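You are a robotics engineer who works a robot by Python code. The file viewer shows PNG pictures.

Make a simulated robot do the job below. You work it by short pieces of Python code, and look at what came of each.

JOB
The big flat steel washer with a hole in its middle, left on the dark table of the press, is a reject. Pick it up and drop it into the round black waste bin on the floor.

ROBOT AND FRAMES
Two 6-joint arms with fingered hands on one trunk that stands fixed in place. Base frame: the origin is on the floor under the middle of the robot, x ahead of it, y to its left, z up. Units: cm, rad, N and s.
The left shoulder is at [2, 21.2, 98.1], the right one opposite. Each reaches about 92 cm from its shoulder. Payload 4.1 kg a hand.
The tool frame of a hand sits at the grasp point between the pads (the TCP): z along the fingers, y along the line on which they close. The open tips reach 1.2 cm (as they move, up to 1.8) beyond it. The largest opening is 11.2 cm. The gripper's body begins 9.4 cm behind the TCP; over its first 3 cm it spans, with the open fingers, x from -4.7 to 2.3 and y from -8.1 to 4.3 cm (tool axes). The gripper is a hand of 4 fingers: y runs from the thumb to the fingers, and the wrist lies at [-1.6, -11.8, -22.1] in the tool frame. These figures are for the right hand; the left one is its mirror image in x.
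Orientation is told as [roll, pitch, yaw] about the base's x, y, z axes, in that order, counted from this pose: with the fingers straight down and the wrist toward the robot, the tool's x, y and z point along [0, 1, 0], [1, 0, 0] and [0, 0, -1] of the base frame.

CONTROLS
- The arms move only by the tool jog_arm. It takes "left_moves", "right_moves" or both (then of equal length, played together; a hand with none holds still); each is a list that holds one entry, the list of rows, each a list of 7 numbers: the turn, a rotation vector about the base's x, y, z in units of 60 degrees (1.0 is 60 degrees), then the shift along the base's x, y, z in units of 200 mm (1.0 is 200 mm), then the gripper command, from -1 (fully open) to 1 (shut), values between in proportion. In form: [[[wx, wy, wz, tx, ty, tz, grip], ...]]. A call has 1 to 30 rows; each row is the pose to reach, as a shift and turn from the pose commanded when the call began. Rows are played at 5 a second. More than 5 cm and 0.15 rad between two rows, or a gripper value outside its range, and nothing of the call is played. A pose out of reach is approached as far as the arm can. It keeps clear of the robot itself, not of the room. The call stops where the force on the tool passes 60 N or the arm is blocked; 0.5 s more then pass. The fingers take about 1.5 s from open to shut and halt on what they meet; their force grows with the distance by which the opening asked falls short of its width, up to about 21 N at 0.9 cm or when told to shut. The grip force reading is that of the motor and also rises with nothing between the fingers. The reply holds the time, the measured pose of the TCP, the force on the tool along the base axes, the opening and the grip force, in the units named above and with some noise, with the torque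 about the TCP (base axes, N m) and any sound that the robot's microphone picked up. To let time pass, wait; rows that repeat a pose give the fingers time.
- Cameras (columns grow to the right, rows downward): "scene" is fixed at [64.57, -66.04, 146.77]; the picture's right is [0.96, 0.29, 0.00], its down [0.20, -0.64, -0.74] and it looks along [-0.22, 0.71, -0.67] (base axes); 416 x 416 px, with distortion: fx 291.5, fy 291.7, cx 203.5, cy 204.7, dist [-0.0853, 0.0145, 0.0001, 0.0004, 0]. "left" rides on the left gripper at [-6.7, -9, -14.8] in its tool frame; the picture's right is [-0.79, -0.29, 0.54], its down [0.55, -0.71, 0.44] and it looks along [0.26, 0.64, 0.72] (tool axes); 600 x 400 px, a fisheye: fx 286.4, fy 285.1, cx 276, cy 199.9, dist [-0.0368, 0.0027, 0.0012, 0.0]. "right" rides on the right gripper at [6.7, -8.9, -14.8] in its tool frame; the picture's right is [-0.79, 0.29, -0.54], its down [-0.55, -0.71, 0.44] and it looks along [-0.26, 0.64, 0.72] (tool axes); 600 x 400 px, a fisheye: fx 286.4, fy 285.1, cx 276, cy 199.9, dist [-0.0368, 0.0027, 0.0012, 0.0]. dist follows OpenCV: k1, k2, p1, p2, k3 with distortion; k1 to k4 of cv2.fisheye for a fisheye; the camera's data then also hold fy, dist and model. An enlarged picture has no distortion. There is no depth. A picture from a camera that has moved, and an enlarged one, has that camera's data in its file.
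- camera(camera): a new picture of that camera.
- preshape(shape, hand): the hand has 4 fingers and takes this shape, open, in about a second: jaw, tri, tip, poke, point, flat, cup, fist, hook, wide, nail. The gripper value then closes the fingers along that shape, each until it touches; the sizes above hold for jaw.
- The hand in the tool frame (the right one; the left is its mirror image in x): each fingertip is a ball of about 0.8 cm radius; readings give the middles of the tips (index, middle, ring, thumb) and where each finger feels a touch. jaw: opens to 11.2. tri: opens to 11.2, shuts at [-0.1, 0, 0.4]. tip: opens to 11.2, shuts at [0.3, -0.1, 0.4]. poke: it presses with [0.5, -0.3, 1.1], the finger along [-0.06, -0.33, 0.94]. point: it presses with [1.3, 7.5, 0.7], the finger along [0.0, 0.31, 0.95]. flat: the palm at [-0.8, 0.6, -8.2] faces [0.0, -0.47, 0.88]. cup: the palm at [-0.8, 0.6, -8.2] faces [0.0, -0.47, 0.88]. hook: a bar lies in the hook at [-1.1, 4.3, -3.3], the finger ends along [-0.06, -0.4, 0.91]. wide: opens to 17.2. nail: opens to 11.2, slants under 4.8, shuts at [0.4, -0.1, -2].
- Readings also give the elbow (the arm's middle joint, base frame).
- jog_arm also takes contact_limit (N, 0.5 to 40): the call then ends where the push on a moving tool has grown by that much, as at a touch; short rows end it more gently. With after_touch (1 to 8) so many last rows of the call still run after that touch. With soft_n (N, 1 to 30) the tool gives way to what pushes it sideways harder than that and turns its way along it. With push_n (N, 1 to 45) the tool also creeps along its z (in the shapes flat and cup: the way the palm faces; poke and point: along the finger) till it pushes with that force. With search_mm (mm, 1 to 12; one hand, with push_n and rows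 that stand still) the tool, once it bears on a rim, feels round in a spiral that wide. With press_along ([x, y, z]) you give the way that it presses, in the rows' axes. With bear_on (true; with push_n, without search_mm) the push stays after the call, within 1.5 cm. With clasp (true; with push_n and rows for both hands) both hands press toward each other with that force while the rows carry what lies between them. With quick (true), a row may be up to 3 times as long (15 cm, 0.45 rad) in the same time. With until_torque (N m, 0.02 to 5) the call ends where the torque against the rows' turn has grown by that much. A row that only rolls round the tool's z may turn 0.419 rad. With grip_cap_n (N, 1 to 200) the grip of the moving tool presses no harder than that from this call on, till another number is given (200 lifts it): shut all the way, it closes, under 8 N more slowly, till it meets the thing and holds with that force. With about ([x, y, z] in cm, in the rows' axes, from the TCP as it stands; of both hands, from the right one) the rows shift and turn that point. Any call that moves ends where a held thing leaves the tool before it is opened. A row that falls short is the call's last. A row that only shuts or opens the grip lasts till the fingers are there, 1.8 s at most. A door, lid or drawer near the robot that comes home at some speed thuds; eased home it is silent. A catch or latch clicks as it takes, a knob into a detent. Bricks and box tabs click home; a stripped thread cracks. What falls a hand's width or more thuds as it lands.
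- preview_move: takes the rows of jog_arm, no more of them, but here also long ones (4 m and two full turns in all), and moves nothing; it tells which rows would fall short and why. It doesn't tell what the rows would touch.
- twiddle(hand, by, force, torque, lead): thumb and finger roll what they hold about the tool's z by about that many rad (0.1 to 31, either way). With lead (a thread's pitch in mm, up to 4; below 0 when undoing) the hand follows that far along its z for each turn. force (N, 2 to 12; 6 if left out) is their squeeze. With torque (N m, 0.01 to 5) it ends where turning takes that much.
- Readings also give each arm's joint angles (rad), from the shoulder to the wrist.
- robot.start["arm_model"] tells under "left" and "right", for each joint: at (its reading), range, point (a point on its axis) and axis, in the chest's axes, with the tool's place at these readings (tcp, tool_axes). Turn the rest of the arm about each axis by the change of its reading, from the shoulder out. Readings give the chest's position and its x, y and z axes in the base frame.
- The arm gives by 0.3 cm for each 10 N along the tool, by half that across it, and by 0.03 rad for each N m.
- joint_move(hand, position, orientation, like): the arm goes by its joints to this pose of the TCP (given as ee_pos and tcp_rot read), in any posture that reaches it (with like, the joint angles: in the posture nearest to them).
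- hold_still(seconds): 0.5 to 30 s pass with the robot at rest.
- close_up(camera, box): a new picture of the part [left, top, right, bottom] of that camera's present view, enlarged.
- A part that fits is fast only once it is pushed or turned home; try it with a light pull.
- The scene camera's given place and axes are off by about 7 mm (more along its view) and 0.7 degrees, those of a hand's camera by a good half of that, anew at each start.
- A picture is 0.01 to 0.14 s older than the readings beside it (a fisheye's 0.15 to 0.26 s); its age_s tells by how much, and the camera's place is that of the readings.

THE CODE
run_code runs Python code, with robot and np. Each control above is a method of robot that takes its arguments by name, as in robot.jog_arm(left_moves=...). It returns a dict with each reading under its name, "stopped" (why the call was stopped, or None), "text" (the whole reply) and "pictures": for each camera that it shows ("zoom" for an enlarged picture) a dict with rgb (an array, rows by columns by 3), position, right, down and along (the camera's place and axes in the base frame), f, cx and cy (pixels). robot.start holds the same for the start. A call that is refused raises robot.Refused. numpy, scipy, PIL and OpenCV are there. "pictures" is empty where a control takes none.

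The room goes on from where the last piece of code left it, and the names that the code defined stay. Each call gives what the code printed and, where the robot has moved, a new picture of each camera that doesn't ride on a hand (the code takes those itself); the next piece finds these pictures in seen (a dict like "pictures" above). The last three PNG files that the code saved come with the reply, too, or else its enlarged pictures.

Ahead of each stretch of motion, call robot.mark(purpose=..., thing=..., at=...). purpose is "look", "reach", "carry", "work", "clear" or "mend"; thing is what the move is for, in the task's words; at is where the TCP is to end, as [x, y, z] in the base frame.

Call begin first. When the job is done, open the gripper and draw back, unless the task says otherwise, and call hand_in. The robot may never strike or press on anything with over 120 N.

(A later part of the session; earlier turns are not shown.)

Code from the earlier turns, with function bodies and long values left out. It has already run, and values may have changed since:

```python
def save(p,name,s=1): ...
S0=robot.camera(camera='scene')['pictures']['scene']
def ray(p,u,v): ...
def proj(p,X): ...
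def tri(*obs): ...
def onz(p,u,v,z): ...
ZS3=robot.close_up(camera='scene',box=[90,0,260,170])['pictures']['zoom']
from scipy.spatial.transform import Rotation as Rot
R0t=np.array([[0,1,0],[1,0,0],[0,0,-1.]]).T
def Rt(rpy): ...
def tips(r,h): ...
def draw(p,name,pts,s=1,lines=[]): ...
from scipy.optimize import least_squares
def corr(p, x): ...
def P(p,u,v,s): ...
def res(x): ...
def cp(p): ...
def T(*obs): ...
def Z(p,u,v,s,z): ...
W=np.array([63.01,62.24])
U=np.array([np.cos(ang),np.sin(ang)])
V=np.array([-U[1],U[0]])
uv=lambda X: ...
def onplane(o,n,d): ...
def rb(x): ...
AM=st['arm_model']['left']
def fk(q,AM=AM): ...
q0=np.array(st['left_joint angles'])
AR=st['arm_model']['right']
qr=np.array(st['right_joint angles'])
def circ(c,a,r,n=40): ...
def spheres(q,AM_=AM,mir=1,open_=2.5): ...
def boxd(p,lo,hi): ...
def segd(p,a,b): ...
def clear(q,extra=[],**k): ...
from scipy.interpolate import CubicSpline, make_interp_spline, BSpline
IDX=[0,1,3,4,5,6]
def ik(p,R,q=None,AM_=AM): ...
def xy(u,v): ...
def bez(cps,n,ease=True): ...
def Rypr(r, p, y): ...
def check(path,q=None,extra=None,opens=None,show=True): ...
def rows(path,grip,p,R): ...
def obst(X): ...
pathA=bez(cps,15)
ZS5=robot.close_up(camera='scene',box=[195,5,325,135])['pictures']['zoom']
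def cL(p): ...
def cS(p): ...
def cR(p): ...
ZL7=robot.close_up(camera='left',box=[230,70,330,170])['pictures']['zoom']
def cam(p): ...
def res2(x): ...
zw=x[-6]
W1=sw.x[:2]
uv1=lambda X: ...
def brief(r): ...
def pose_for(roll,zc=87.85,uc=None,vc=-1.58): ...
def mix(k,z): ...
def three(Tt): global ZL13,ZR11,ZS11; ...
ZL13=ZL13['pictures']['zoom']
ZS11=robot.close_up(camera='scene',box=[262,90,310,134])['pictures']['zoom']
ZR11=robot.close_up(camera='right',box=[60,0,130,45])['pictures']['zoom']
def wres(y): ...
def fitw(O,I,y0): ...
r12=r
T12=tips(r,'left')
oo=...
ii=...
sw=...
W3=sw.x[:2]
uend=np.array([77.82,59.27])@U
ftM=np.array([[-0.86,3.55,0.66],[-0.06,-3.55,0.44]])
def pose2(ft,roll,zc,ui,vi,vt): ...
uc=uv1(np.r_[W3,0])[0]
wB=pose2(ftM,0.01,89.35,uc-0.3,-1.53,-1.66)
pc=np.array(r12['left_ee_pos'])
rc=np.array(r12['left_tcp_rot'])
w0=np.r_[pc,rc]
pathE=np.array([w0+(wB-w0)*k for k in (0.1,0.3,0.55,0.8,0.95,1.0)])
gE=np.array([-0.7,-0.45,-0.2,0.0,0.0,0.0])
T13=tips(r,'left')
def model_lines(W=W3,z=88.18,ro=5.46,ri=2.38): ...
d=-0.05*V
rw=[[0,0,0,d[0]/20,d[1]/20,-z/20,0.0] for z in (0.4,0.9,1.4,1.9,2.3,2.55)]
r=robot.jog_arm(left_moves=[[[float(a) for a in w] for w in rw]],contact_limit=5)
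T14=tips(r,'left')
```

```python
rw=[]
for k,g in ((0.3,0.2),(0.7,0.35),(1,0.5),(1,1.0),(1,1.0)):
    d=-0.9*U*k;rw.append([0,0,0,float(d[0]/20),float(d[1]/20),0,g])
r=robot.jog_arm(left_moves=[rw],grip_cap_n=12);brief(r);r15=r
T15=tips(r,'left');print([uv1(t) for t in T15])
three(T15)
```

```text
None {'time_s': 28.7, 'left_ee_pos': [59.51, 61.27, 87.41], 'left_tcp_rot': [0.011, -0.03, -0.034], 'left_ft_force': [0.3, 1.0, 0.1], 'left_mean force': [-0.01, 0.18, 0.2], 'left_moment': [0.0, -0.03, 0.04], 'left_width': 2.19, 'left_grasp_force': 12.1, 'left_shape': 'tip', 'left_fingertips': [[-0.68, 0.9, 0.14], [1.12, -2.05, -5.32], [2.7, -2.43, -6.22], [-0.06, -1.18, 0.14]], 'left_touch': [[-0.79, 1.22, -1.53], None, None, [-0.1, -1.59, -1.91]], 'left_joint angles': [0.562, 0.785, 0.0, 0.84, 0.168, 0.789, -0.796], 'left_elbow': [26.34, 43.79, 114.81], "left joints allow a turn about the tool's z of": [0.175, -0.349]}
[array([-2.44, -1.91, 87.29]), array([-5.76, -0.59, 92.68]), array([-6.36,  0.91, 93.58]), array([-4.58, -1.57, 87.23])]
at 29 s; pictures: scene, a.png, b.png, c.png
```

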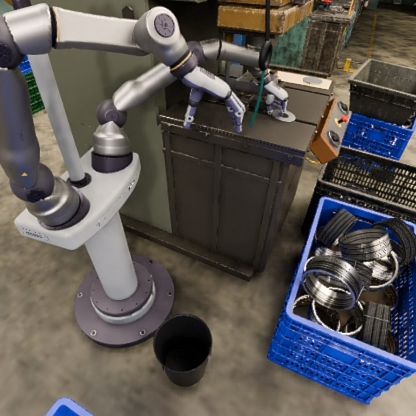

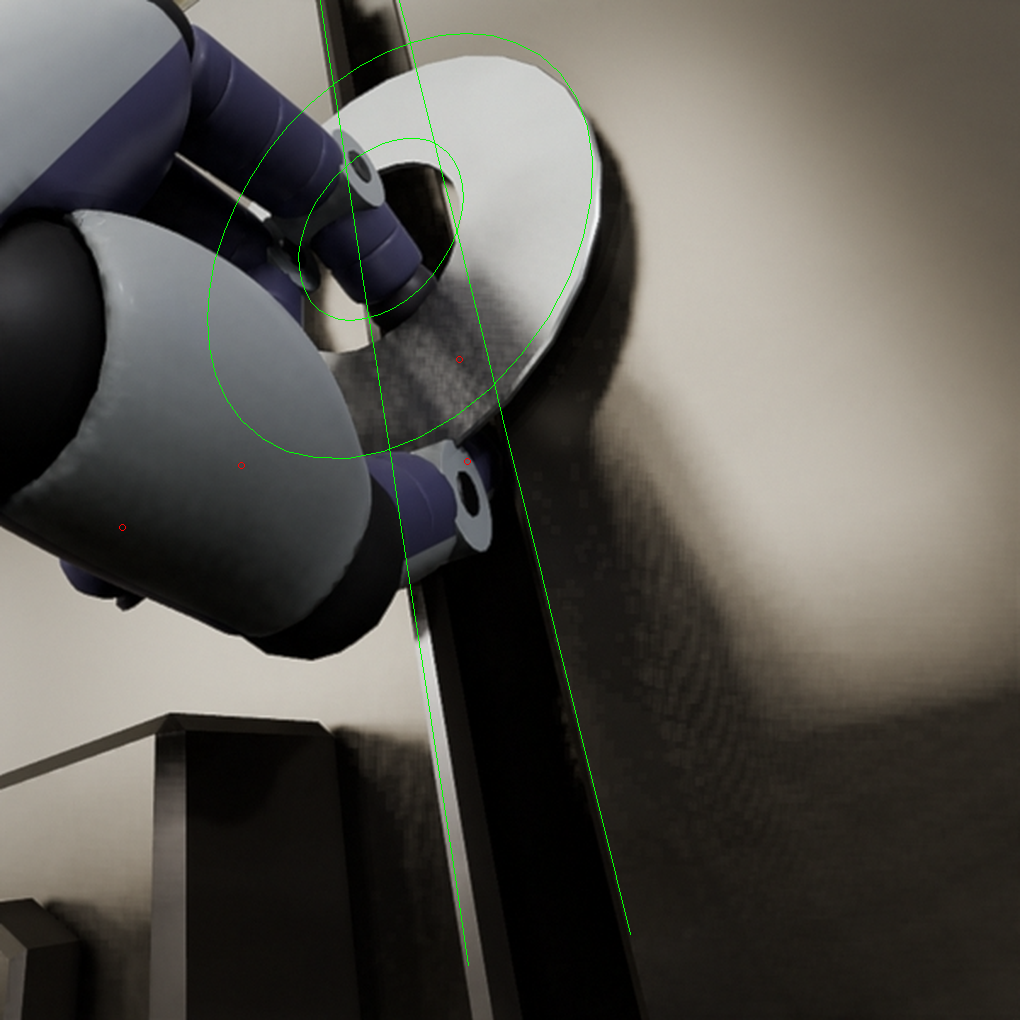

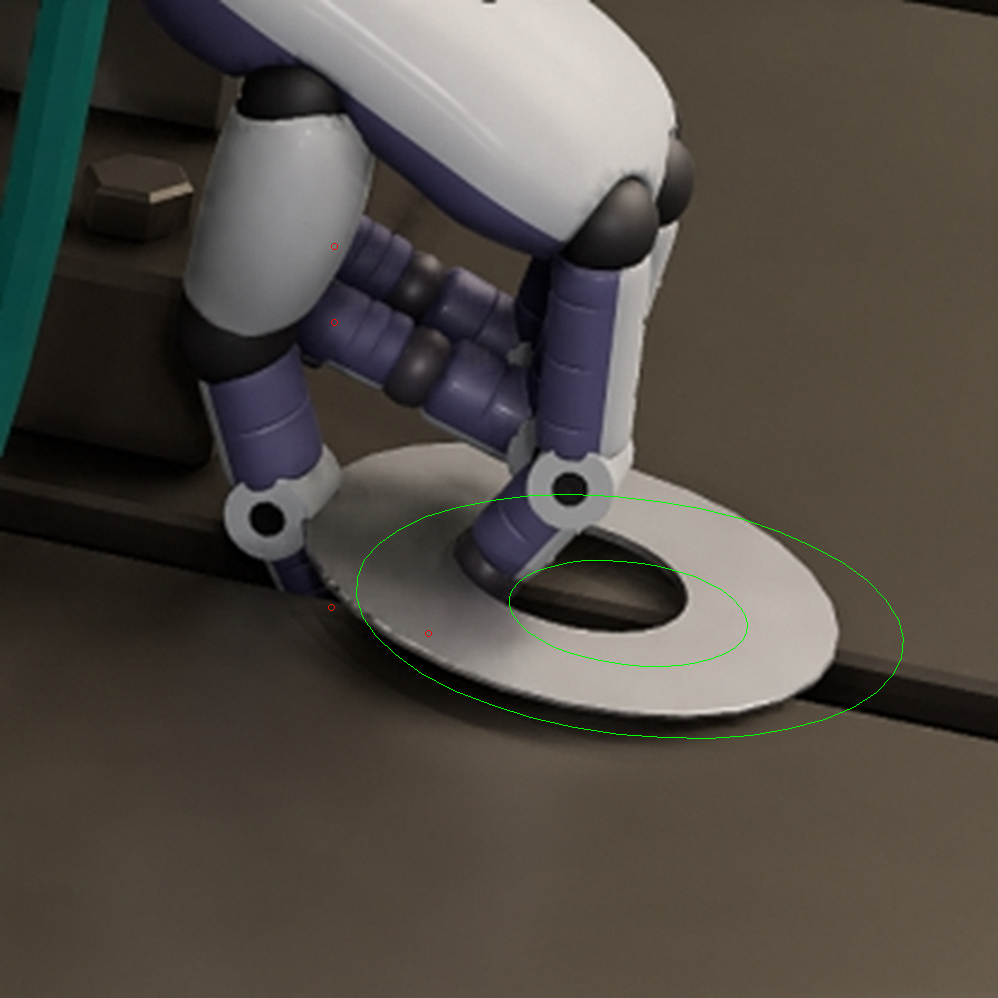

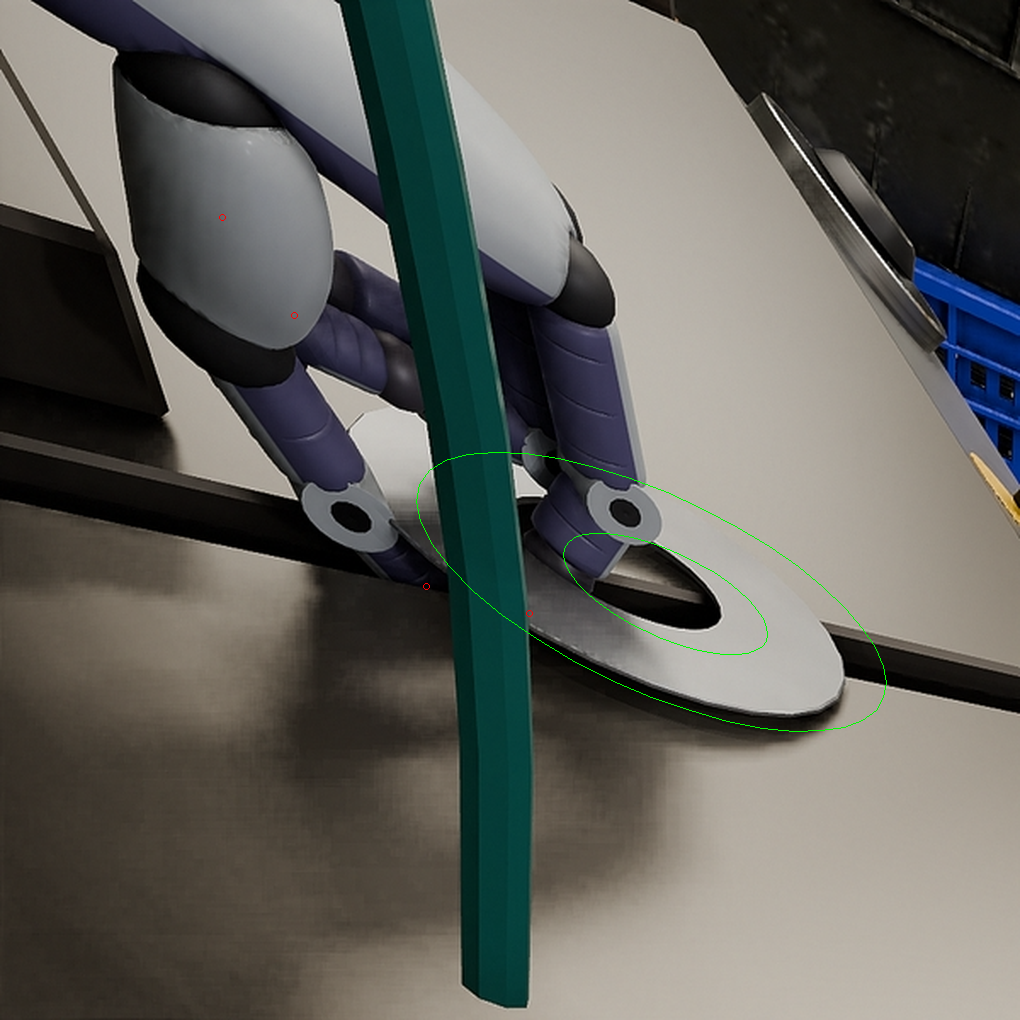

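```python
robot.mark(purpose='carry',thing='the big flat steel washer',at=[41.0,-21.0,38.0])
rw=[[0,0,0,0,0,z/20,1.0] for z in (0.3,0.9,1.6,2.2,2.6,2.7)]
r=robot.jog_arm(left_moves=[rw]);brief(r);r16=r
T16=tips(r,'left');print([uv1(t) for t in T16])
three(T16)
```

```text
None {'time_s': 30.4, 'left_ee_pos': [59.5, 61.36, 90.16], 'left_tcp_rot': [0.01, -0.031, -0.035], 'left_ft_force': [-0.7, 1.0, -1.4], 'left_moment': [0.0, -0.03, -0.01], 'left_width': 1.14, 'left_grasp_force': 11.9, 'left_shape': 'tip', 'left_fingertips': [[-0.58, 0.42, 0.14], [1.05, -1.91, -5.44], [2.73, -2.56, -6.34], [0.04, -0.69, 0.08]], 'left_touch': [[-0.69, 0.82, -1.98], None, None, [-0.04, -1.69, -3.56]], 'left_joint angles': [0.548, 0.771, 0.0, 0.782, 0.145, 0.859, -0.763], 'left_elbow': [26.44, 43.8, 115.81], "left joints allow a turn about the tool's z of": [0.175, -0.349]}
[array([-2.96, -1.79, 90.03]), array([-5.64, -0.55, 95.55]), array([-6.53,  1.02, 96.44]), array([-4.14, -1.32, 90.06])]
at 30 s; pictures: scene, a.png, b.png, c.png
```

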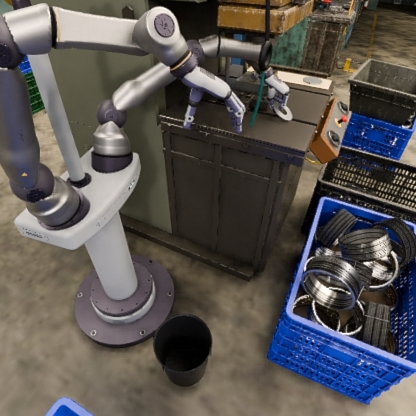

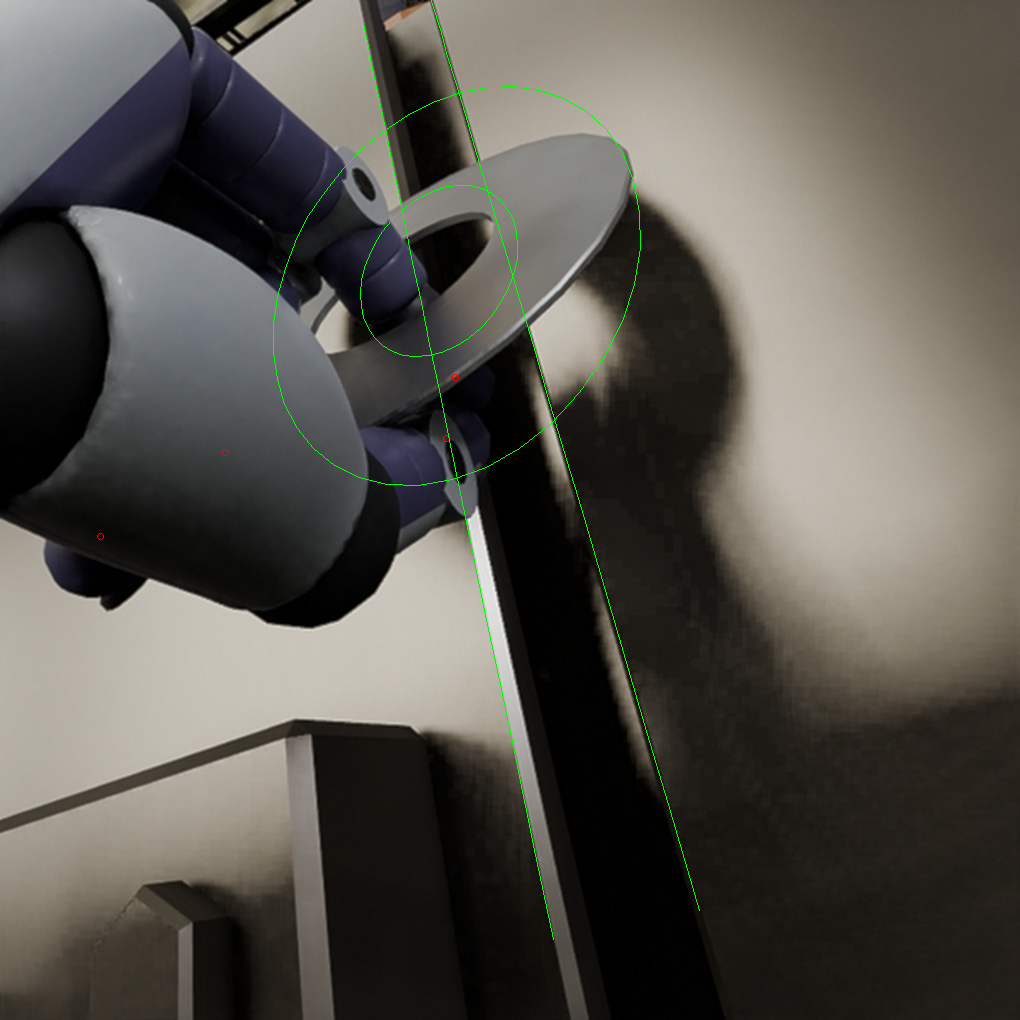

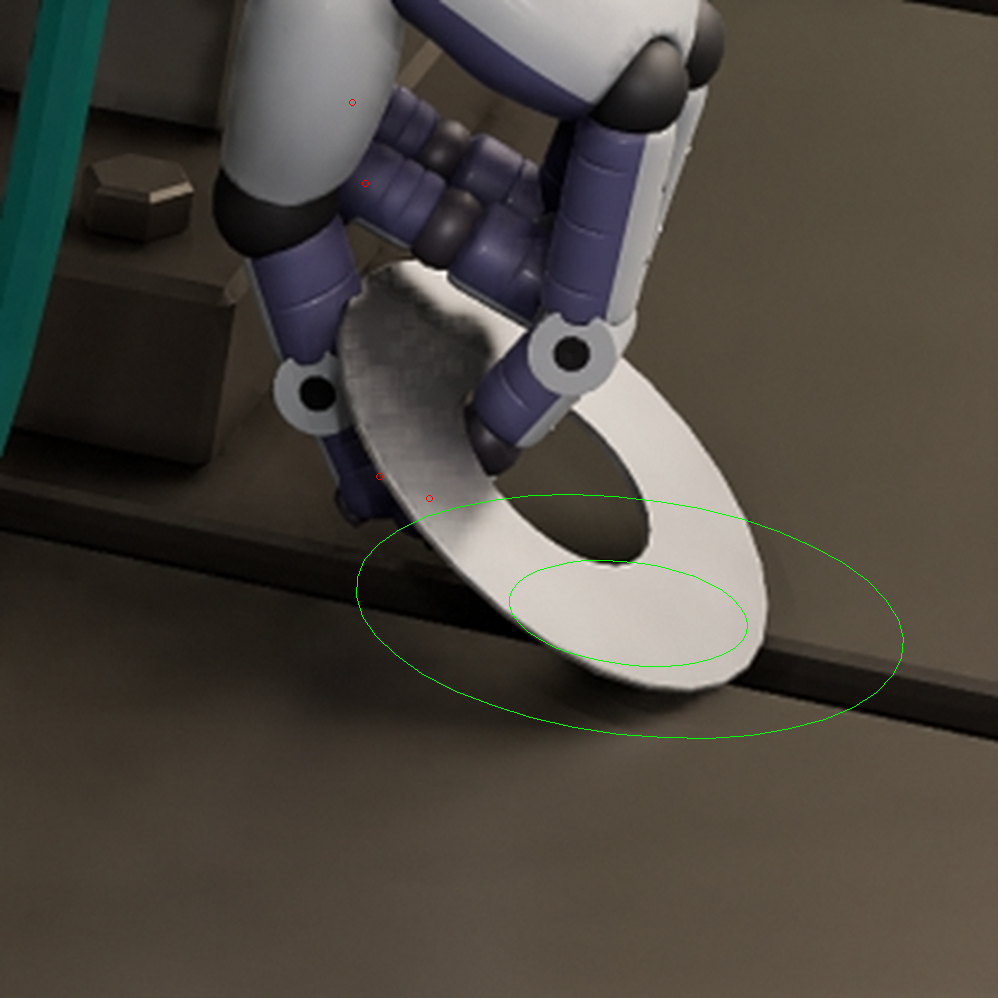

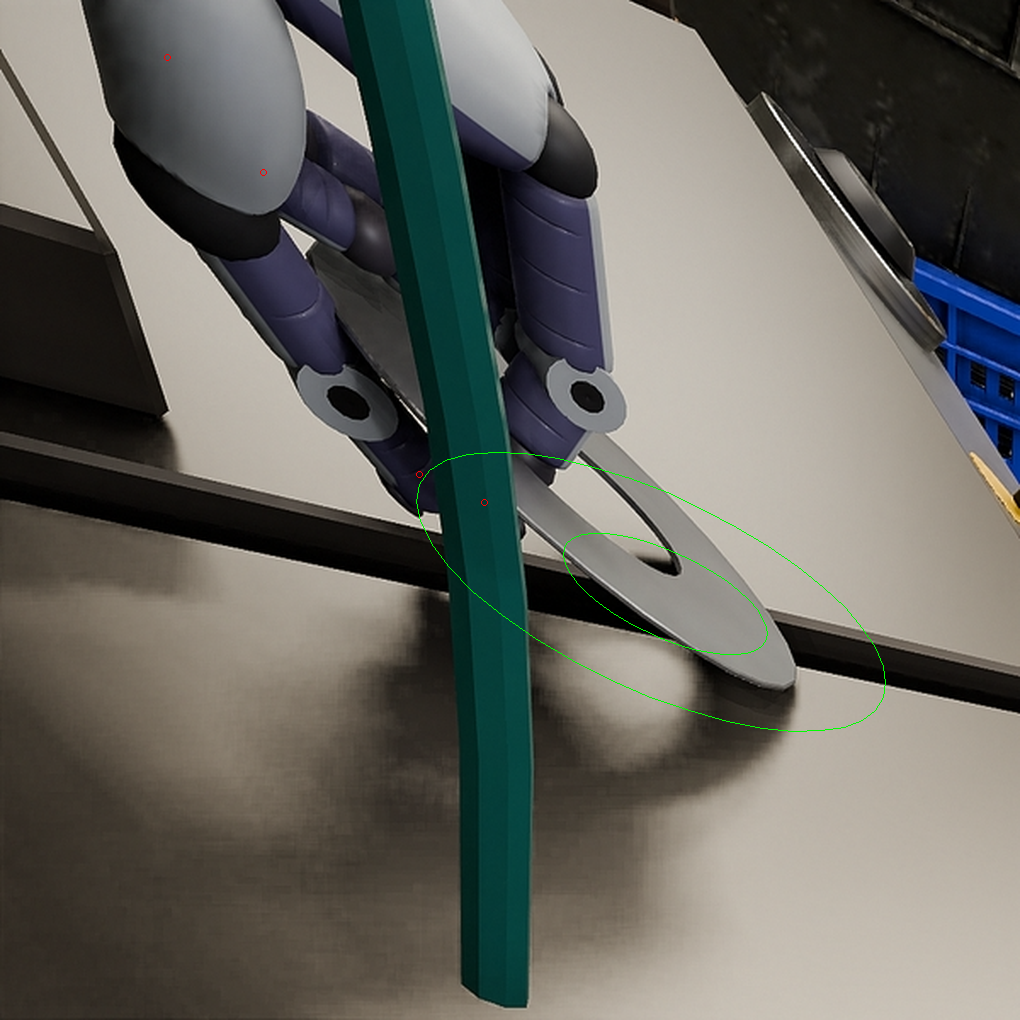

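```python
oL=[P(ZL13,*a,1.7) for a in [(585,134),(625,152),(630,195),(590,255),(530,320),(440,385),(500,155),(420,197)]]
iL=[P(ZL13,*a,1.7) for a in [(494,222),(478,265),(440,295),(470,212),(420,230),(315,328),(340,353)]]
oS=[P(ZS11,*a,2.4) for a in [(400,261),(340,335),(370,450),(460,570),(560,655),(680,689),(750,665),(766,605),(735,490),(660,390)]]
iS=[P(ZS11,*a,2.4) for a in [(465,410),(510,505),(615,567),(650,530),(620,450)]]
oR=[P(ZR11,*a,1.7) for a in [(795,675),(775,688),(700,655),(600,585),(750,585),(660,490),(310,255),(380,370)]]
iR=[P(ZR11,*a,1.7) for a in [(678,570),(640,560),(570,510),(640,505)]]
c,n,e=fitw(oL+oS+oR,iL+iS+iR,[62.5,60.5,91,0.55,0.0])
cc=circ(c,n,5.47,100);print(uv1(c),n.round(3),e,'lowest',uv1(cc[np.argmin(cc[:,2])]),'highest',uv1(cc[np.argmax(cc[:,2])]))
p16=np.array(r16['left_ee_pos']);rc16=np.array(r16['left_tcp_rot']);R16=Rt(rc16);q16=np.array(r16['left_joint angles'])
wt=(circ(c,n,5.2,17)[:-1]-p16)@R16;print('centre in tool',((c-p16)@R16).round(2))
hang=circ(np.array([-0.5,1.5,0.5]),np.array([0,0.94,-0.34]),5.2,13)[:-1]
print('column foot',uv(Z(S0,430,588,2.5,5)),uv(Z(S0,305,548,2.5,5)),'skirt',uv(Z(S0,628,700,2.5,0)))
RS=spheres(qr,AR,-1,6.4)+[('x',np.array([2,-21.2,98.]),7),('x',np.array([2,-17,88.]),7)]
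BIN=np.array([42.78,-22.47,26.7])
obst0=obst
def obst(X):
    o=obst0(X)
    o['right']=min(np.linalg.norm(X-c_)-r_ for _,c_,r_ in RS)
    o['trunk']=min(boxd(X,[-12,-27,74],[13,27,83]),segd(X,[0,0,0],[0,0,78])-7)
    o['bin']=np.hypot(np.hypot(*(X-BIN)[:2])-12,max(X[2]-26.7,0))
    return o
ex=lambda p,R:[('washer',p+R@a,0.4) for a in wt]
exh=lambda p,R:[('washer',p+R@a,0.4) for a in wt]+[('hang',p+R@a,0.4) for a in hang]
cps=[np.r_[p16,rc16],np.r_[xy(-4.5,-3.5),92.8,0,-0.16,0.02],np.r_[xy(-10,-9.5),96,0,-0.25,0.1],np.r_[xy(-19,-13.5),98.5,0,-0.22,0.15],np.r_[xy(-22.5,-22),98,0,-0.16,0.1],np.r_[36,29,95,0,-0.1,0]]
pathF=bez(cps,20)
out=check(pathF,q16,exh,opens=[0.8]*20)
print(np.array([o[0] for o in out]).round(2))
```

```text
[-0.62 -1.41 90.91] [ 0.518 -0.124  0.847] 0.16308697687495757 lowest [ 3.99 -1.85 88.  ] highest [-5.25 -1.14 93.82]
centre in tool [-0.5   2.81 -0.67]
column foot [-50.72 -23.74   5.  ] [-88.56 -26.96   5.  ] skirt [  5.73 -29.04   0.  ]
0 [59.13 60.94 90.74  0.01 -0.06 -0.02] 0.0 {'ram': (2.2, 'fore'), 'plate': (2.4, 'wrist'), 'diebase': (3.1, 'thumb'), 'table': (-0.4, 'hang')}
1 [58.53 60.31 91.49  0.01 -0.09 -0.01] 0.0 {'ram': (1.5, 'fore'), 'plate': (2.6, 'wrist'), 'diebase': (3.8, 'thumb'), 'table': (-0.4, 'hang')}
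2 [57.62 59.47 92.37  0.   -0.13  0.01] 0.0 {'ram': (1.1, 'fore'), 'plate': (3.2, 'wrist'), 'diebase': (3.7, 'hang'), 'table': (-0.4, 'hang')}
3 [56.36 58.43 93.31  0.   -0.16  0.03] 0.0 {'ram': (0.8, 'fore'), 'diebase': (3.2, 'hang'), 'table': (0.1, 'hang'), 'frame': (3.9, 'elbow')}
4 [54.71 57.23 94.26  0.   -0.19  0.06] 0.0 {'ram': (1.0, 'fore'), 'diebase': (3.6, 'hang'), 'clamp': (3.7, 'thumb'), 'table': (1.2, 'hang'), 'frame': (2.7, 'elbow')}
5 [52.69 55.96 95.18  0.   -0.22  0.08] 0.0 {'ram': (1.3, 'fore'), 'clamp': (2.7, 'thumb'), 'table': (2.2, 'hang'), 'frame': (1.9, 'elbow')}
6 [50.33 54.73 96.08  0.   -0.23  0.1 ] 0.0 {'ram': (2.2, 'fore'), 'clamp': (3.0, 'thumb'), 'table': (3.2, 'hang'), 'frame': (1.8, 'elbow')}
7 [47.69 53.57 96.91  0.   -0.23  0.12] 0.0 {'ram': (2.7, 'wrist'), 'hose': (3.3, 'washer'), 'clamp': (2.4, 'hang'), 'frame': (1.2, 'elbow')}
8 [44.95 52.23 97.57  0.   -0.22  0.13] 0.0 {'ram': (3.7, 'wrist'), 'hose': (3.3, 'washer'), 'clamp': (0.6, 'hang'), 'frame': (1.2, 'elbow')}
9 [42.35 50.45 97.97  0.   -0.21  0.13] 0.0 {'hose': (3.7, 'washer'), 'clamp': (2.4, 'hang'), 'frame': (1.3, 'elbow')}
10 [40.26 48.08 98.03  0.   -0.19  0.12] 0.0 {'frame': (2.6, 'elbow')}
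11 [38.88 45.32 97.8   0.   -0.17  0.1 ] 0.0 {}
12 [37.98 42.49 97.42  0.   -0.16  0.09] 0.0 {}
13 [37.36 39.78 96.99  0.   -0.15  0.07] 1.3 {'table': (3.8, 'hang')}
14 [36.92 37.25 96.56  0.   -0.13  0.05] 1.9 {'table': (3.6, 'hang')}
15 [36.6  34.97 96.14  0.   -0.12  0.04] 3.0 {}
16 [36.37 32.98 95.77  0.   -0.12  0.03] 3.0 {}
17 [36.2  31.3  95.45  0.   -0.11  0.02] 2.1 {}
18 [36.08 29.97 95.19  0.   -0.1   0.01] 1.8 {}
19 [36.  29.  95.   0.  -0.1  0. ] 1.4 {}
[[ 0.55  0.72  0.    0.87  0.17  0.79 -0.78]
 [ 0.55  0.66  0.    0.99  0.21  0.71 -0.8 ]
 [ 0.55  0.59  0.    1.11  0.25  0.63 -0.82]
 [ 0.55  0.51  0.    1.24  0.31  0.54 -0.86]
 [ 0.55  0.43  0.    1.37  0.36  0.46 -0.89]
 [ 0.54  0.35  0.    1.49  0.4   0.4  -0.93]
 [ 0.54  0.27  0.    1.61  0.44  0.35 -0.95]
 [ 0.54  0.19  0.    1.72  0.46  0.31 -0.96]
 [ 0.54  0.11  0.    1.82  0.44  0.29 -0.94]
 [ 0.52  0.03  0.    1.93  0.39  0.26 -0.88]
 [ 0.48 -0.04  0.    2.04  0.28  0.22 -0.76]
 [ 0.41 -0.1   0.    2.18  0.05  0.15 -0.5 ]
 [ 0.4  -0.16  0.    2.42 -0.75 -0.01  0.29]
 [ 0.4  -0.19  0.    2.51 -1.08 -0.04  0.61]
 [ 0.38 -0.21  0.    2.56 -1.3  -0.03  0.83]
 [ 0.32 -0.22  0.    2.6  -1.44  0.04  1.  ]
 [ 0.33 -0.22  0.    2.63 -1.83  0.07  1.38]
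 [ 0.46 -0.19  0.    2.53 -2.95 -0.01  2.39]
 [ 0.43 -0.17  0.    2.46 -3.41 -0.03  2.87]
 [ 0.4  -0.16  0.    2.45 -3.53 -0.04  3.  ]]
at 30 s; pictures: none, as the robot has not moved
```

```python
V3=np.r_[V,0]
for a in [(180,182),(185,45),(668,232)]:
    print('ram',uv(onplane(P(ZS5,*a,2.4),V3,xy(0,-10.3)@V)))
print('overhang',[uv(onplane(P(ZS3,520,25,2),V3,xy(0,v)@V)) for v in (-23,-15,-10)])
PT=np.array(AM['point']);AX=np.array(AM['axis']);AT=np.array(AM['at'])
def rodv(a,th):
    K=np.array([[0,-a[2],a[1]],[a[2],0,-a[0]],[-a[1],a[0],0]])
    return np.eye(3)+np.sin(th)[:,None,None]*K+(1-np.cos(th))[:,None,None]*(K@K)
def fkv(Q):
    N=len(Q);R=np.tile(np.eye(3),(N,1,1));t=np.zeros((N,3));ps=[];ax=[]
    for i in range(7):
        ps.append(R@PT[i]+t);ax.append(R@AX[i])
        if i!=2:
            Ri=rodv(AX[i]/np.linalg.norm(AX[i]),Q[:,i]-AT[i]);t=t+np.einsum('nij,nj->ni',R,PT[i]-Ri@PT[i]);R=R@Ri
    c=np.array([0,0,98.1]);return R@np.array(AM['tcp'])+t+c,R@np.array(AM['tool_axes']).T,[p+c for p in ps],ax
def sphv(Q):
    t,R,ps,ax=fkv(Q);w=ps[5];a=ax[5];S=[('wrist',w,4.8),('wrist',w-4*a,4.3),('cap',w-7.3*a,3.3)]
    for k in np.linspace(0.15,1,6): S.append(('fore',(w-6*a)*(1-k)+ps[4]*k,4.2))
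    for k in np.linspace(0,1,3): S.append(('elbow',ps[4]*(1-k)+ps[3]*k,6))
    for k in np.linspace(0.4,1,4): S.append(('upper',ps[3]*k+ps[1]*(1-k),5.5))
    d=(ps[6]-w)/np.linalg.norm(ps[6]-w,axis=1)[:,None]
    for k in (4,7,9.5): S.append(('flange',w+k*d,4.0))
    for nm,v,r in [('cam',[-5.8,-9.5,-16],2.4),('palm',[1,-3,-12],3.5),('palm',[1,1,-9],3.5),('thumb',[0,-4,-7],2.2),('thumb',[0,-2.5,-2.3],1.4),('tips',[0,0,0],1.3),('fing',[3,0,-5],2.2)]+[('washer',a,0.4) for a in wt]+[('washer',a,0.4) for a in hang]:
        S.append((nm,t+R@np.array(v,float),r))
    return [s[0] for s in S],np.stack([s[1] for s in S],1),np.array([s[2] for s in S]),t,R
def boxv(p,lo,hi):
    q=np.maximum(np.array(lo)-p,p-np.array(hi));return np.linalg.norm(np.maximum(q,0),axis=-1)+np.minimum(q.max(-1),0)
def segv(p,a,b):
    a=np.array(a,float);b=np.array(b,float);k=np.clip((p-a)@(b-a)/((b-a)@(b-a)),0,1);return np.linalg.norm(p-a-k[...,None]*(b-a),axis=-1)
RC=np.array([c_ for _,c_,_ in RS]);RR=np.array([r_ for _,_,r_ in RS])
def obsv(X):
    p=np.stack([(X[...,:2]-W)@U,(X[...,:2]-W)@V,X[...,2]],-1);r=np.hypot(p[...,1]+18.8,p[...,2]-117)
    return {'ram':boxv(p,[-33,-10.5,123.0],[-3.6,50,200]),'plate':boxv(p,[-40,1.0,118.5],[-9,50,125]),
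     'ring':np.hypot(p[...,0]+7,np.maximum(r-4.1,0))-1.5,'rod':segv(p,[-7,-18.8,122],[-7,-18.8,200])-.8,
     'hose':np.minimum(segv(p,[-7,-18.9,112],[-7.3,-19.3,100]),segv(p,[-7.3,-19.3,100],[-8.9,-20.7,90]))-.6,
     'diebase':boxv(p,[-40,1.3,80],[-8.4,35,91.8]),'dieblock':boxv(p,[-33,8.8,80],[-11,30,96.3]),'clamp':boxv(p,[-20.5,-7.6,80],[-15.4,4,95]),
     'table':boxv(p,[-50,-27,0],[15.5,60,88]),'frame':boxv(p,[-120,-23.5,0],[-48,60,250]),
     'right':(np.linalg.norm(X[...,None,:]-RC,axis=-1)-RR).min(-1),
     'trunk':np.minimum(boxv(X,[-12,-27,74],[13,27,83]),segv(X,[0,0,0],[0,0,78])-7),
     'bin':np.hypot(np.hypot(np.linalg.norm((X-BIN)[...,:2],axis=-1)-12,0),np.maximum(X[...,2]-26.7,0))}
def rpy(R): return Rot.from_matrix(R@R0t.T).as_euler('xyz')
def report(Q,lim=4):
    nm,X,rad,t,R=sphv(Q);o=obsv(X)
    for i in range(len(Q)):
        print(i,t[i].round(1),rpy(R[i]).round(2),Q[i][IDX].round(2),{k:(round(float((v[i]-rad).min()),1),nm[int((v[i]-rad).argmin())]) for k,v in o.items() if (v[i]-rad).min()<lim})
for yaw in (0.2,0,-0.3,-0.7,-1.2):
  for pit in (0,0.2):
    R=Rt([0,pit,yaw]);hy=np.array([np.cos(yaw),np.sin(yaw)]);p=np.r_[BIN[:2]-3.3*hy,36]
    q,e=ik(p,R,np.array([-1.0,1.6,0,0.9,-1.2*np.sign(yaw+0.6),0.6,1.0*np.sign(yaw+0.6)]));print(yaw,pit,round(e,2),q.round(2))
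```

```text
ram [-29.53 -10.3  123.31]
ram [-29.53 -10.3  129.27]
ram [ -3.53 -10.3  123.52]
overhang [array([-32.23, -23.  , 132.29]), array([-36.45, -15.  , 131.21]), array([-39.08, -10.  , 130.53])]
0.2 0 0.01 [-0.82  2.22  0.    0.89 -1.71  0.78  2.6 ]
0.2 0.2 0.0 [-0.77  2.17  0.    0.87 -1.48  0.61  2.34]
0 0 0.0 [-0.7   2.14  0.    1.07 -2.09  0.76  2.7 ]
0 0.2 0.02 [-0.68  2.11  0.    1.02 -1.82  0.56  2.42]
-0.3 0 0.0 [-0.53  2.09  0.    1.18 -2.53  0.73  2.67]
-0.3 0.2 0.01 [-0.55  2.06  0.    1.11 -2.2   0.49  2.39]
-0.7 0 0.0 [-0.33  2.05  0.    1.15  3.27  0.54 -3.72]
-0.7 0.2 0.0 [-0.47  2.08  0.    0.69  2.04 -0.22 -2.36]
-1.2 0 0.01 [-0.41  2.05  0.    0.73  1.23  0.16 -2.03]
-1.2 0.2 0.62 [-0.59  2.07  0.    0.82 -0.19  0.08 -0.46]
at 30 s; pictures: none, as the robot has not moved
```

```python
NC=11;NS=90
kn=np.r_[np.zeros(3),np.linspace(0,1,NC-2),np.ones(3)]
def Bmat(tt): return BSpline(kn,np.eye(NC),3)(tt)
B=Bmat(np.linspace(0,1,NS))
def Qof(x,B=B):
    Cq=np.vstack([q16[IDX],x.reshape(-1,6)]);Q=np.zeros((len(B),7));Q[:,IDX]=B@Cq;return Q
need={'ram':2.8,'plate':2.4,'ring':3,'rod':3,'hose':3,'diebase':2.5,'dieblock':3,'clamp':2.5,'table':3,'frame':4.0,'right':7,'trunk':6,'bin':4}
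def cost(x):
    Q=Qof(x);nm,X,rad,t,R=sphv(Q);o=obsv(X);r=[]
    s=np.linalg.norm(t-t[0],axis=1)
    for k,v in o.items():
        m=(v-rad).min(1);nd=need[k]
        if k=='table': nd=np.minimum(-3.5+0.55*s,2.5)
        r.append(3*np.maximum(nd-m,0))
    r.append(1.2*np.diff(t,axis=0).ravel());r.append(12*np.diff(Q[:,IDX],axis=0).ravel())
    r.append(8*np.diff(t,2,axis=0).ravel());r.append(120*np.diff(Q[:,IDX],2,axis=0).ravel())
    r.append(2.5*R[:,:2,2].ravel());r.append(3*R[:,2,0])
    r.append(30*np.maximum(0.38-Q[:,5],0));r.append(60*np.maximum(Q[:,1]-1.98,0));r.append(30*np.maximum(np.abs(Q[:,[4,6]])-2.65,0).ravel());r.append(30*np.maximum(Q[:,3]-2.42,0))
    hy=R[-1,:2,1]/np.linalg.norm(R[-1,:2,1])
    r.append(6*(t[-1,:2]+3.3*hy-BIN[:2]));r.append([1.5*(t[-1,2]-33)]);r.append(25*R[-1,:2,2])
    return np.concatenate(r)
way=[(np.r_[xy(-5,-4),91.5],0.05),(np.r_[xy(-11,-10),94.5],0.15),(np.r_[xy(-18,-14),97],0.15),(np.r_[xy(-22,-24),97],0.15),([38,28,94],0.1),([39,16,84],0),([40,4,70],-0.1),([40,-8,56],-0.2),([40,-16,47],-0.3),([39.6,-21.5,41],-0.3)]
q=q16;x0=[]
prev=(p16,rc16[2])
for p,yw in way:
    for k in np.linspace(0.1,1,10): q,e=ik(prev[0]*(1-k)+np.array(p)*k,Rt([0,0.05,prev[1]*(1-k)+yw*k]),q)
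    prev=(np.array(p),yw);x0.append(q[IDX])
print(np.round(x0,2))
sp=least_squares(cost,np.ravel(x0),max_nfev=60);print(sp.cost)
Q=Qof(sp.x);report(Q[::3].tolist() and Q[list(range(0,NS,3))+[NS-1]],lim=4.5)
```

```text
[[ 0.49  0.66  0.99 -0.01  0.8  -0.55]
 [ 0.44  0.36  1.54 -0.18  0.54 -0.27]
 [ 0.44  0.13  1.82 -0.2   0.48 -0.26]
 [ 0.28 -0.11  2.28 -0.65  0.33  0.31]
 [ 0.05 -0.07  2.6  -1.69  0.31  1.53]
 [-0.04  0.34  2.67 -2.54  0.57  2.45]
 [-0.21  0.95  2.52 -2.7   0.93  2.77]
 [-0.38  1.44  2.11 -2.67  0.96  2.84]
 [-0.48  1.72  1.72 -2.63  0.83  2.76]
 [-0.57  1.93  1.38 -2.48  0.71  2.69]]
272.15085448301033
0 [59.5 61.4 90.1] [ 0.01 -0.03 -0.04] [ 0.55  0.77  0.78  0.14  0.86 -0.76] {'ram': (2.8, 'fore'), 'plate': (2.3, 'wrist'), 'diebase': (2.6, 'thumb'), 'table': (-3.5, 'washer')}
1 [58.5 60.9 90.7] [-0.   -0.06  0.11] [ 0.53  0.66  1.04  0.08  0.64 -0.6 ] {'ram': (2.4, 'fore'), 'plate': (3.3, 'wrist'), 'ring': (3.5, 'cap'), 'diebase': (2.8, 'fing'), 'table': (-2.9, 'washer')}
2 [57.2 59.8 91.7] [ 0.05 -0.07  0.15] [ 0.5   0.56  1.25 -0.06  0.49 -0.45] {'ram': (3.1, 'fore'), 'ring': (2.5, 'cap'), 'diebase': (2.5, 'washer'), 'table': (-1.8, 'washer')}
3 [55.9 58.  93.2] [ 0.12 -0.07  0.11] [ 0.45  0.47  1.43 -0.25  0.39 -0.32] {'ram': (3.7, 'wrist'), 'ring': (3.4, 'cap'), 'diebase': (3.0, 'washer'), 'table': (-0.3, 'washer')}
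4 [54.  56.  94.8] [ 0.19 -0.04  0.05] [ 0.41  0.38  1.59 -0.45  0.35 -0.19] {'ram': (2.3, 'wrist'), 'diebase': (4.1, 'washer'), 'clamp': (4.1, 'thumb'), 'table': (1.1, 'washer'), 'frame': (3.9, 'elbow')}
5 [51.1 54.1 96.3] [0.25 0.01 0.01] [ 0.38  0.29  1.74 -0.64  0.36 -0.05] {'ram': (2.3, 'wrist'), 'ring': (4.0, 'palm'), 'hose': (3.7, 'washer'), 'clamp': (4.2, 'thumb'), 'table': (2.4, 'washer'), 'frame': (3.6, 'elbow')}
6 [47.8 52.6 97.6] [0.3  0.07 0.  ] [ 0.35  0.19  1.88 -0.82  0.39  0.1 ] {'ram': (3.9, 'wrist'), 'ring': (4.0, 'palm'), 'hose': (2.5, 'washer'), 'clamp': (3.1, 'washer'), 'table': (3.5, 'washer'), 'frame': (3.9, 'elbow')}
7 [44.7 50.9 98.6] [0.32 0.1  0.04] [ 0.32  0.1   2.   -0.97  0.43  0.27] {'ring': (4.3, 'palm'), 'hose': (2.8, 'washer'), 'clamp': (2.1, 'washer'), 'table': (4.4, 'washer'), 'frame': (4.0, 'elbow')}
8 [42.6 48.7 99.1] [0.3  0.09 0.1 ] [ 0.28  0.03  2.11 -1.07  0.46  0.46] {'hose': (3.1, 'washer'), 'clamp': (4.4, 'washer')}
9 [41.3 45.7 99. ] [0.23 0.06 0.17] [ 0.24 -0.02  2.21 -1.13  0.45  0.66] {'hose': (3.0, 'washer')}
10 [40.9 42.2 98.4] [0.14 0.04 0.24] [ 0.2  -0.05  2.28 -1.18  0.44  0.87] {'hose': (3.1, 'washer')}
11 [41.1 38.7 97.4] [0.05 0.05 0.29] [ 0.15 -0.05  2.34 -1.24  0.42  1.07] {'hose': (3.8, 'washer'), 'table': (3.5, 'washer')}
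12 [41.7 35.2 95.9] [-0.    0.07  0.3 ] [ 0.1  -0.01  2.39 -1.32  0.41  1.26] {'table': (2.6, 'washer')}
13 [42.7 31.7 94.1] [-0.02  0.09  0.28] [ 0.06  0.05  2.41 -1.43  0.4   1.42] {'table': (3.0, 'washer')}
14 [43.8 28.2 91.9] [-0.01  0.11  0.25] [ 0.01  0.14  2.42 -1.55  0.41  1.58] {'table': (4.4, 'washer')}
15 [44.7 24.8 89.3] [0.   0.14 0.2 ] [-0.04  0.23  2.43 -1.68  0.43  1.72] {}
16 [45.4 21.4 86.6] [0.02 0.16 0.16] [-0.08  0.34  2.42 -1.81  0.45  1.86] {}
17 [45.9 18.1 83.6] [0.03 0.17 0.12] [-0.11  0.45  2.41 -1.93  0.48  2.  ] {}
18 [46.2 14.8 80.5] [0.04 0.18 0.08] [-0.14  0.56  2.39 -2.05  0.51  2.12] {}
19 [46.3 11.5 77.3] [0.05 0.19 0.03] [-0.17  0.68  2.36 -2.15  0.54  2.23] {}
20 [46.3  8.2 73.9] [ 0.05  0.19 -0.02] [-0.2   0.8   2.32 -2.25  0.57  2.32] {}
21 [46.2  5.  70.5] [ 0.05  0.19 -0.08] [-0.23  0.92  2.26 -2.34  0.6   2.4 ] {}
22 [45.9  1.7 66.9] [ 0.04  0.19 -0.13] [-0.25  1.04  2.2  -2.42  0.62  2.46] {}
23 [45.5 -1.4 63.3] [ 0.04  0.18 -0.19] [-0.28  1.16  2.13 -2.48  0.64  2.5 ] {}
24 [45.  -4.5 59.7] [ 0.03  0.18 -0.25] [-0.3   1.27  2.04 -2.53  0.65  2.53] {}
25 [44.3 -7.6 56. ] [ 0.03  0.17 -0.3 ] [-0.33  1.39  1.94 -2.57  0.65  2.54] {}
26 [ 43.6 -10.5  52.2] [ 0.02  0.16 -0.35] [-0.36  1.51  1.82 -2.6   0.65  2.55] {}
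27 [ 42.7 -13.4  48.4] [ 0.01  0.16 -0.4 ] [-0.38  1.63  1.69 -2.62  0.63  2.54] {}
28 [ 41.7 -16.2  44.6] [ 0.01  0.14 -0.45] [-0.41  1.75  1.55 -2.64  0.6   2.53] {}
29 [ 40.7 -18.9  40.8] [ 0.01  0.12 -0.5 ] [-0.44  1.89  1.38 -2.65  0.57  2.52] {}
30 [ 39.9 -20.7  38.2] [ 0.01  0.1  -0.53] [-0.45  1.98  1.26 -2.66  0.55  2.51] {}
at 30 s; pictures: none, as the robot has not moved
```

```python
obsv0=obsv
def obsv(X):
    o=obsv0(X);p=np.stack([(X[...,:2]-W)@U,(X[...,:2]-W)@V,X[...,2]],-1)
    o['over']=boxv(p,[-120,-23.5,132],[-32,60,250]);return o
q=q0;QA=[q0]
for w in pathA: q,e=ik(w[:3],Rt(w[3:6]),q);QA.append(q)
def minclear(Q):
    nm,X,rad,t,R=sphv(np.array(Q));o=obsv(X);return {k:round(float((v-rad).min()),1) for k,v in o.items()}
print('in',minclear(QA));print('out',minclear(Q))
ZO=robot.close_up(camera='scene',box=[140,0,260,120])['pictures']['zoom']
draw(cS(ZO),'a.png',[],2.4,[[np.r_[xy(u,v),z] for u,v,z in L] for L in ([(-48,-23.5,88),(-48,-23.5,132),(-32,-23.5,132),(-32,-23.5,140)],[(-33,-10.5,130),(-33,-10.5,123),(-3.6,-10.5,123),(-3.6,10,123)])])
```

```text
in {'ram': 2.6, 'plate': 4.2, 'ring': 2.4, 'rod': 7.1, 'hose': 1.2, 'diebase': 1.6, 'dieblock': 8.7, 'clamp': 1.9, 'table': -2.2, 'frame': 3.0, 'right': 31.1, 'trunk': 19.3, 'bin': 88.0, 'over': -0.1}
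out {'ram': 2.1, 'plate': 2.3, 'ring': 2.5, 'rod': 6.8, 'hose': 2.5, 'diebase': 2.3, 'dieblock': 7.6, 'clamp': 2.1, 'table': -3.5, 'frame': 3.6, 'right': 7.7, 'trunk': 4.8, 'bin': 10.3, 'over': 0.3}
at 30 s; pictures: a.png
```

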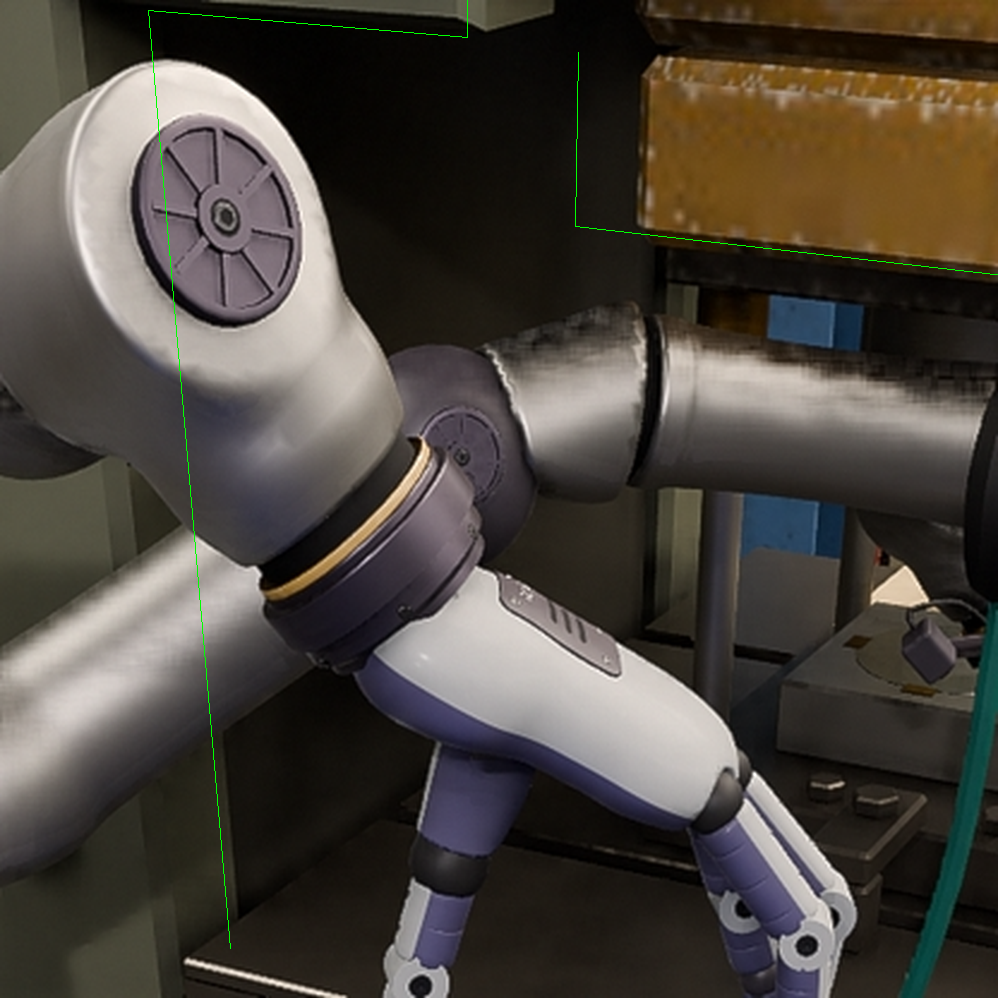

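```python
need['over']=1.2
sp=least_squares(cost,sp.x,max_nfev=25);Q=Qof(sp.x);print(minclear(Q))
tt=np.linspace(0,1,600);Qd=Qof(sp.x,Bmat(tt));td,Rd,_,_=fkv(Qd)
sd=np.r_[0,np.cumsum(np.sqrt((np.diff(td,axis=0)**2).sum(1)+(10**2)*(np.diff(Qd,axis=0)**2).sum(1)))]
ks=int(np.argmax(td[:,1]<42));print(ks,td[ks],sd[ks],sd[-1])
def seg(k0,k1,n,e=0.6):
    a=np.arange(1,n+1)/n;a=(1-e)*a+e*(0.5-0.5*np.cos(np.pi*a))
    Qs=Qof(sp.x,Bmat(np.interp(sd[k0]+a*(sd[k1]-sd[k0]),sd,tt)));t,R,_,_=fkv(Qs)
    return np.array([np.r_[t[i],rpy(R[i])] for i in range(n)]),Qs
P1,Q1=seg(0,ks,20);report(Q1,3.2)
rw1=rows(P1,1.0,td[0],Rd[0])
pv=robot.preview_move(left_moves=rw1);print(pv['text'])
if 'every row is in reach' in pv['text']:
    robot.mark(purpose='carry',thing='the big flat steel washer',at=[float(a) for a in td[-1]])
    r=robot.jog_arm(left_moves=rw1);brief(r);r17=r
    L3=robot.camera(camera='left')['pictures']['left'];save(L3,'a.png',2)
    ZS12=robot.close_up(camera='scene',box=[190,45,280,135])['pictures']['zoom'];save(ZS12,'b.png',2.4)
```

```text
{'ram': 2.2, 'plate': 2.3, 'ring': 2.5, 'rod': 6.9, 'hose': 2.5, 'diebase': 2.2, 'dieblock': 7.5, 'clamp': 2.0, 'table': -3.5, 'frame': 3.7, 'right': 7.5, 'trunk': 4.7, 'bin': 10.3, 'over': 0.5}
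204 [40.81545502 41.9425038  98.18748978] 44.6863695675785 141.4818011461002
0 [59.3 61.3 90.3] [-0.   -0.04  0.01] [ 0.55  0.74  0.85  0.14  0.8  -0.72] {'ram': (2.6, 'fore'), 'plate': (2.5, 'wrist'), 'diebase': (2.7, 'thumb'), 'table': (-3.4, 'washer')}
1 [59.  61.3 90.4] [-0.01 -0.05  0.07] [ 0.54  0.71  0.93  0.12  0.73 -0.66] {'ram': (2.5, 'fore'), 'plate': (2.8, 'wrist'), 'diebase': (2.7, 'thumb'), 'table': (-3.2, 'washer')}
2 [58.5 61.1 90.7] [-0.01 -0.06  0.12] [ 0.53  0.66  1.03  0.08  0.65 -0.58] {'ram': (2.4, 'fore'), 'diebase': (2.7, 'fing'), 'table': (-2.9, 'washer')}
3 [57.9 60.7 91.1] [ 0.01 -0.06  0.16] [ 0.52  0.61  1.14  0.01  0.56 -0.5 ] {'ram': (2.7, 'fore'), 'ring': (2.9, 'cap'), 'diebase': (2.8, 'fing'), 'table': (-2.5, 'washer')}
4 [57.3 60.  91.6] [ 0.04 -0.07  0.17] [ 0.5   0.57  1.25 -0.09  0.48 -0.41] {'ring': (2.5, 'cap'), 'diebase': (2.4, 'washer'), 'table': (-1.9, 'washer')}
5 [56.6 59.  92.4] [ 0.08 -0.07  0.16] [ 0.47  0.52  1.36 -0.21  0.42 -0.31] {'ring': (2.6, 'cap'), 'diebase': (2.3, 'washer'), 'table': (-1.1, 'washer'), 'over': (3.0, 'elbow')}
6 [55.9 57.8 93.4] [ 0.13 -0.06  0.13] [ 0.44  0.46  1.46 -0.34  0.37 -0.22] {'diebase': (3.1, 'washer'), 'table': (-0.2, 'washer'), 'over': (2.1, 'elbow')}
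7 [54.8 56.6 94.3] [ 0.18 -0.04  0.09] [ 0.42  0.41  1.56 -0.48  0.35 -0.12] {'ram': (2.5, 'wrist'), 'table': (0.7, 'washer'), 'over': (1.4, 'elbow')}
8 [53.3 55.3 95.3] [ 0.22 -0.01  0.06] [ 0.39  0.35  1.66 -0.62  0.35 -0.03] {'ram': (2.2, 'wrist'), 'table': (1.5, 'washer'), 'over': (0.8, 'elbow')}
9 [51.5 54.3 96.1] [0.26 0.02 0.03] [ 0.37  0.3   1.75 -0.75  0.36  0.06] {'ram': (2.6, 'wrist'), 'table': (2.2, 'washer'), 'over': (0.5, 'elbow')}
10 [49.5 53.3 96.9] [0.3  0.05 0.03] [ 0.36  0.24  1.84 -0.86  0.38  0.16] {'hose': (2.9, 'washer'), 'table': (2.9, 'washer'), 'over': (0.7, 'elbow')}
11 [47.5 52.4 97.6] [0.33 0.08 0.03] [ 0.34  0.18  1.92 -0.97  0.4   0.25] {'hose': (2.5, 'washer'), 'clamp': (2.8, 'washer'), 'over': (1.2, 'elbow')}
12 [45.6 51.4 98.2] [0.34 0.09 0.05] [ 0.32  0.13  2.   -1.06  0.43  0.36] {'hose': (2.8, 'washer'), 'clamp': (2.0, 'washer'), 'over': (1.9, 'elbow')}
13 [43.9 50.1 98.7] [0.35 0.09 0.08] [ 0.3   0.07  2.08 -1.13  0.45  0.47] {'hose': (2.9, 'washer'), 'clamp': (2.7, 'washer'), 'over': (2.7, 'elbow')}
14 [42.6 48.6 98.9] [0.32 0.08 0.12] [ 0.28  0.03  2.14 -1.18  0.45  0.58] {'hose': (3.1, 'washer')}
15 [41.8 47.  98.9] [0.28 0.06 0.16] [ 0.26 -0.    2.2  -1.22  0.45  0.69] {'hose': (2.9, 'washer')}
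16 [41.3 45.4 98.8] [0.24 0.05 0.19] [ 0.25 -0.03  2.24 -1.23  0.45  0.79] {'hose': (3.0, 'washer')}
17 [41.  44.  98.6] [0.2  0.04 0.22] [ 0.23 -0.04  2.27 -1.25  0.44  0.87] {'hose': (2.9, 'washer')}
18 [40.9 42.8 98.4] [0.16 0.03 0.25] [ 0.21 -0.05  2.3  -1.26  0.44  0.93] {'hose': (3.0, 'washer')}
19 [40.8 41.9 98.2] [0.13 0.03 0.26] [ 0.2  -0.05  2.31 -1.26  0.43  0.98] {'hose': (3.1, 'washer')}
every row is in reach
left fingertips at the last pose, as now bent (base frame): [[41.3, 41.5, 98.0], [38.9, 41.8, 103.8], [38.1, 43.1, 104.8], [40.1, 41.8, 98.1]]
None {'time_s': 34.8, 'left_ee_pos': [40.92, 41.93, 98.03], 'left_tcp_rot': [0.135, 0.035, 0.266], 'left_ft_force': [-0.1, -0.5, -1.6], 'left_moment': [0.02, 0.01, 0.0], 'left_width': 0.59, 'left_grasp_force': 12.3, 'left_shape': 'tip', 'left_fingertips': [[-0.61, -0.01, 0.05], [1.17, -1.79, -4.83], [2.68, -2.36, -6.33], [0.05, -0.33, 0.06]], 'left_touch': [[-0.31, 0.01, -0.57], None, None, [-0.27, -0.1, -0.51]], 'left_joint angles': [0.206, -0.051, 0.0, 2.314, -1.274, 0.431, 0.991], 'left_elbow': [3.75, 34.27, 132.93], "left joints allow a turn about the tool's z of": [0.0, -2.443]}
at 35 s; pictures: scene, a.png, b.png
```

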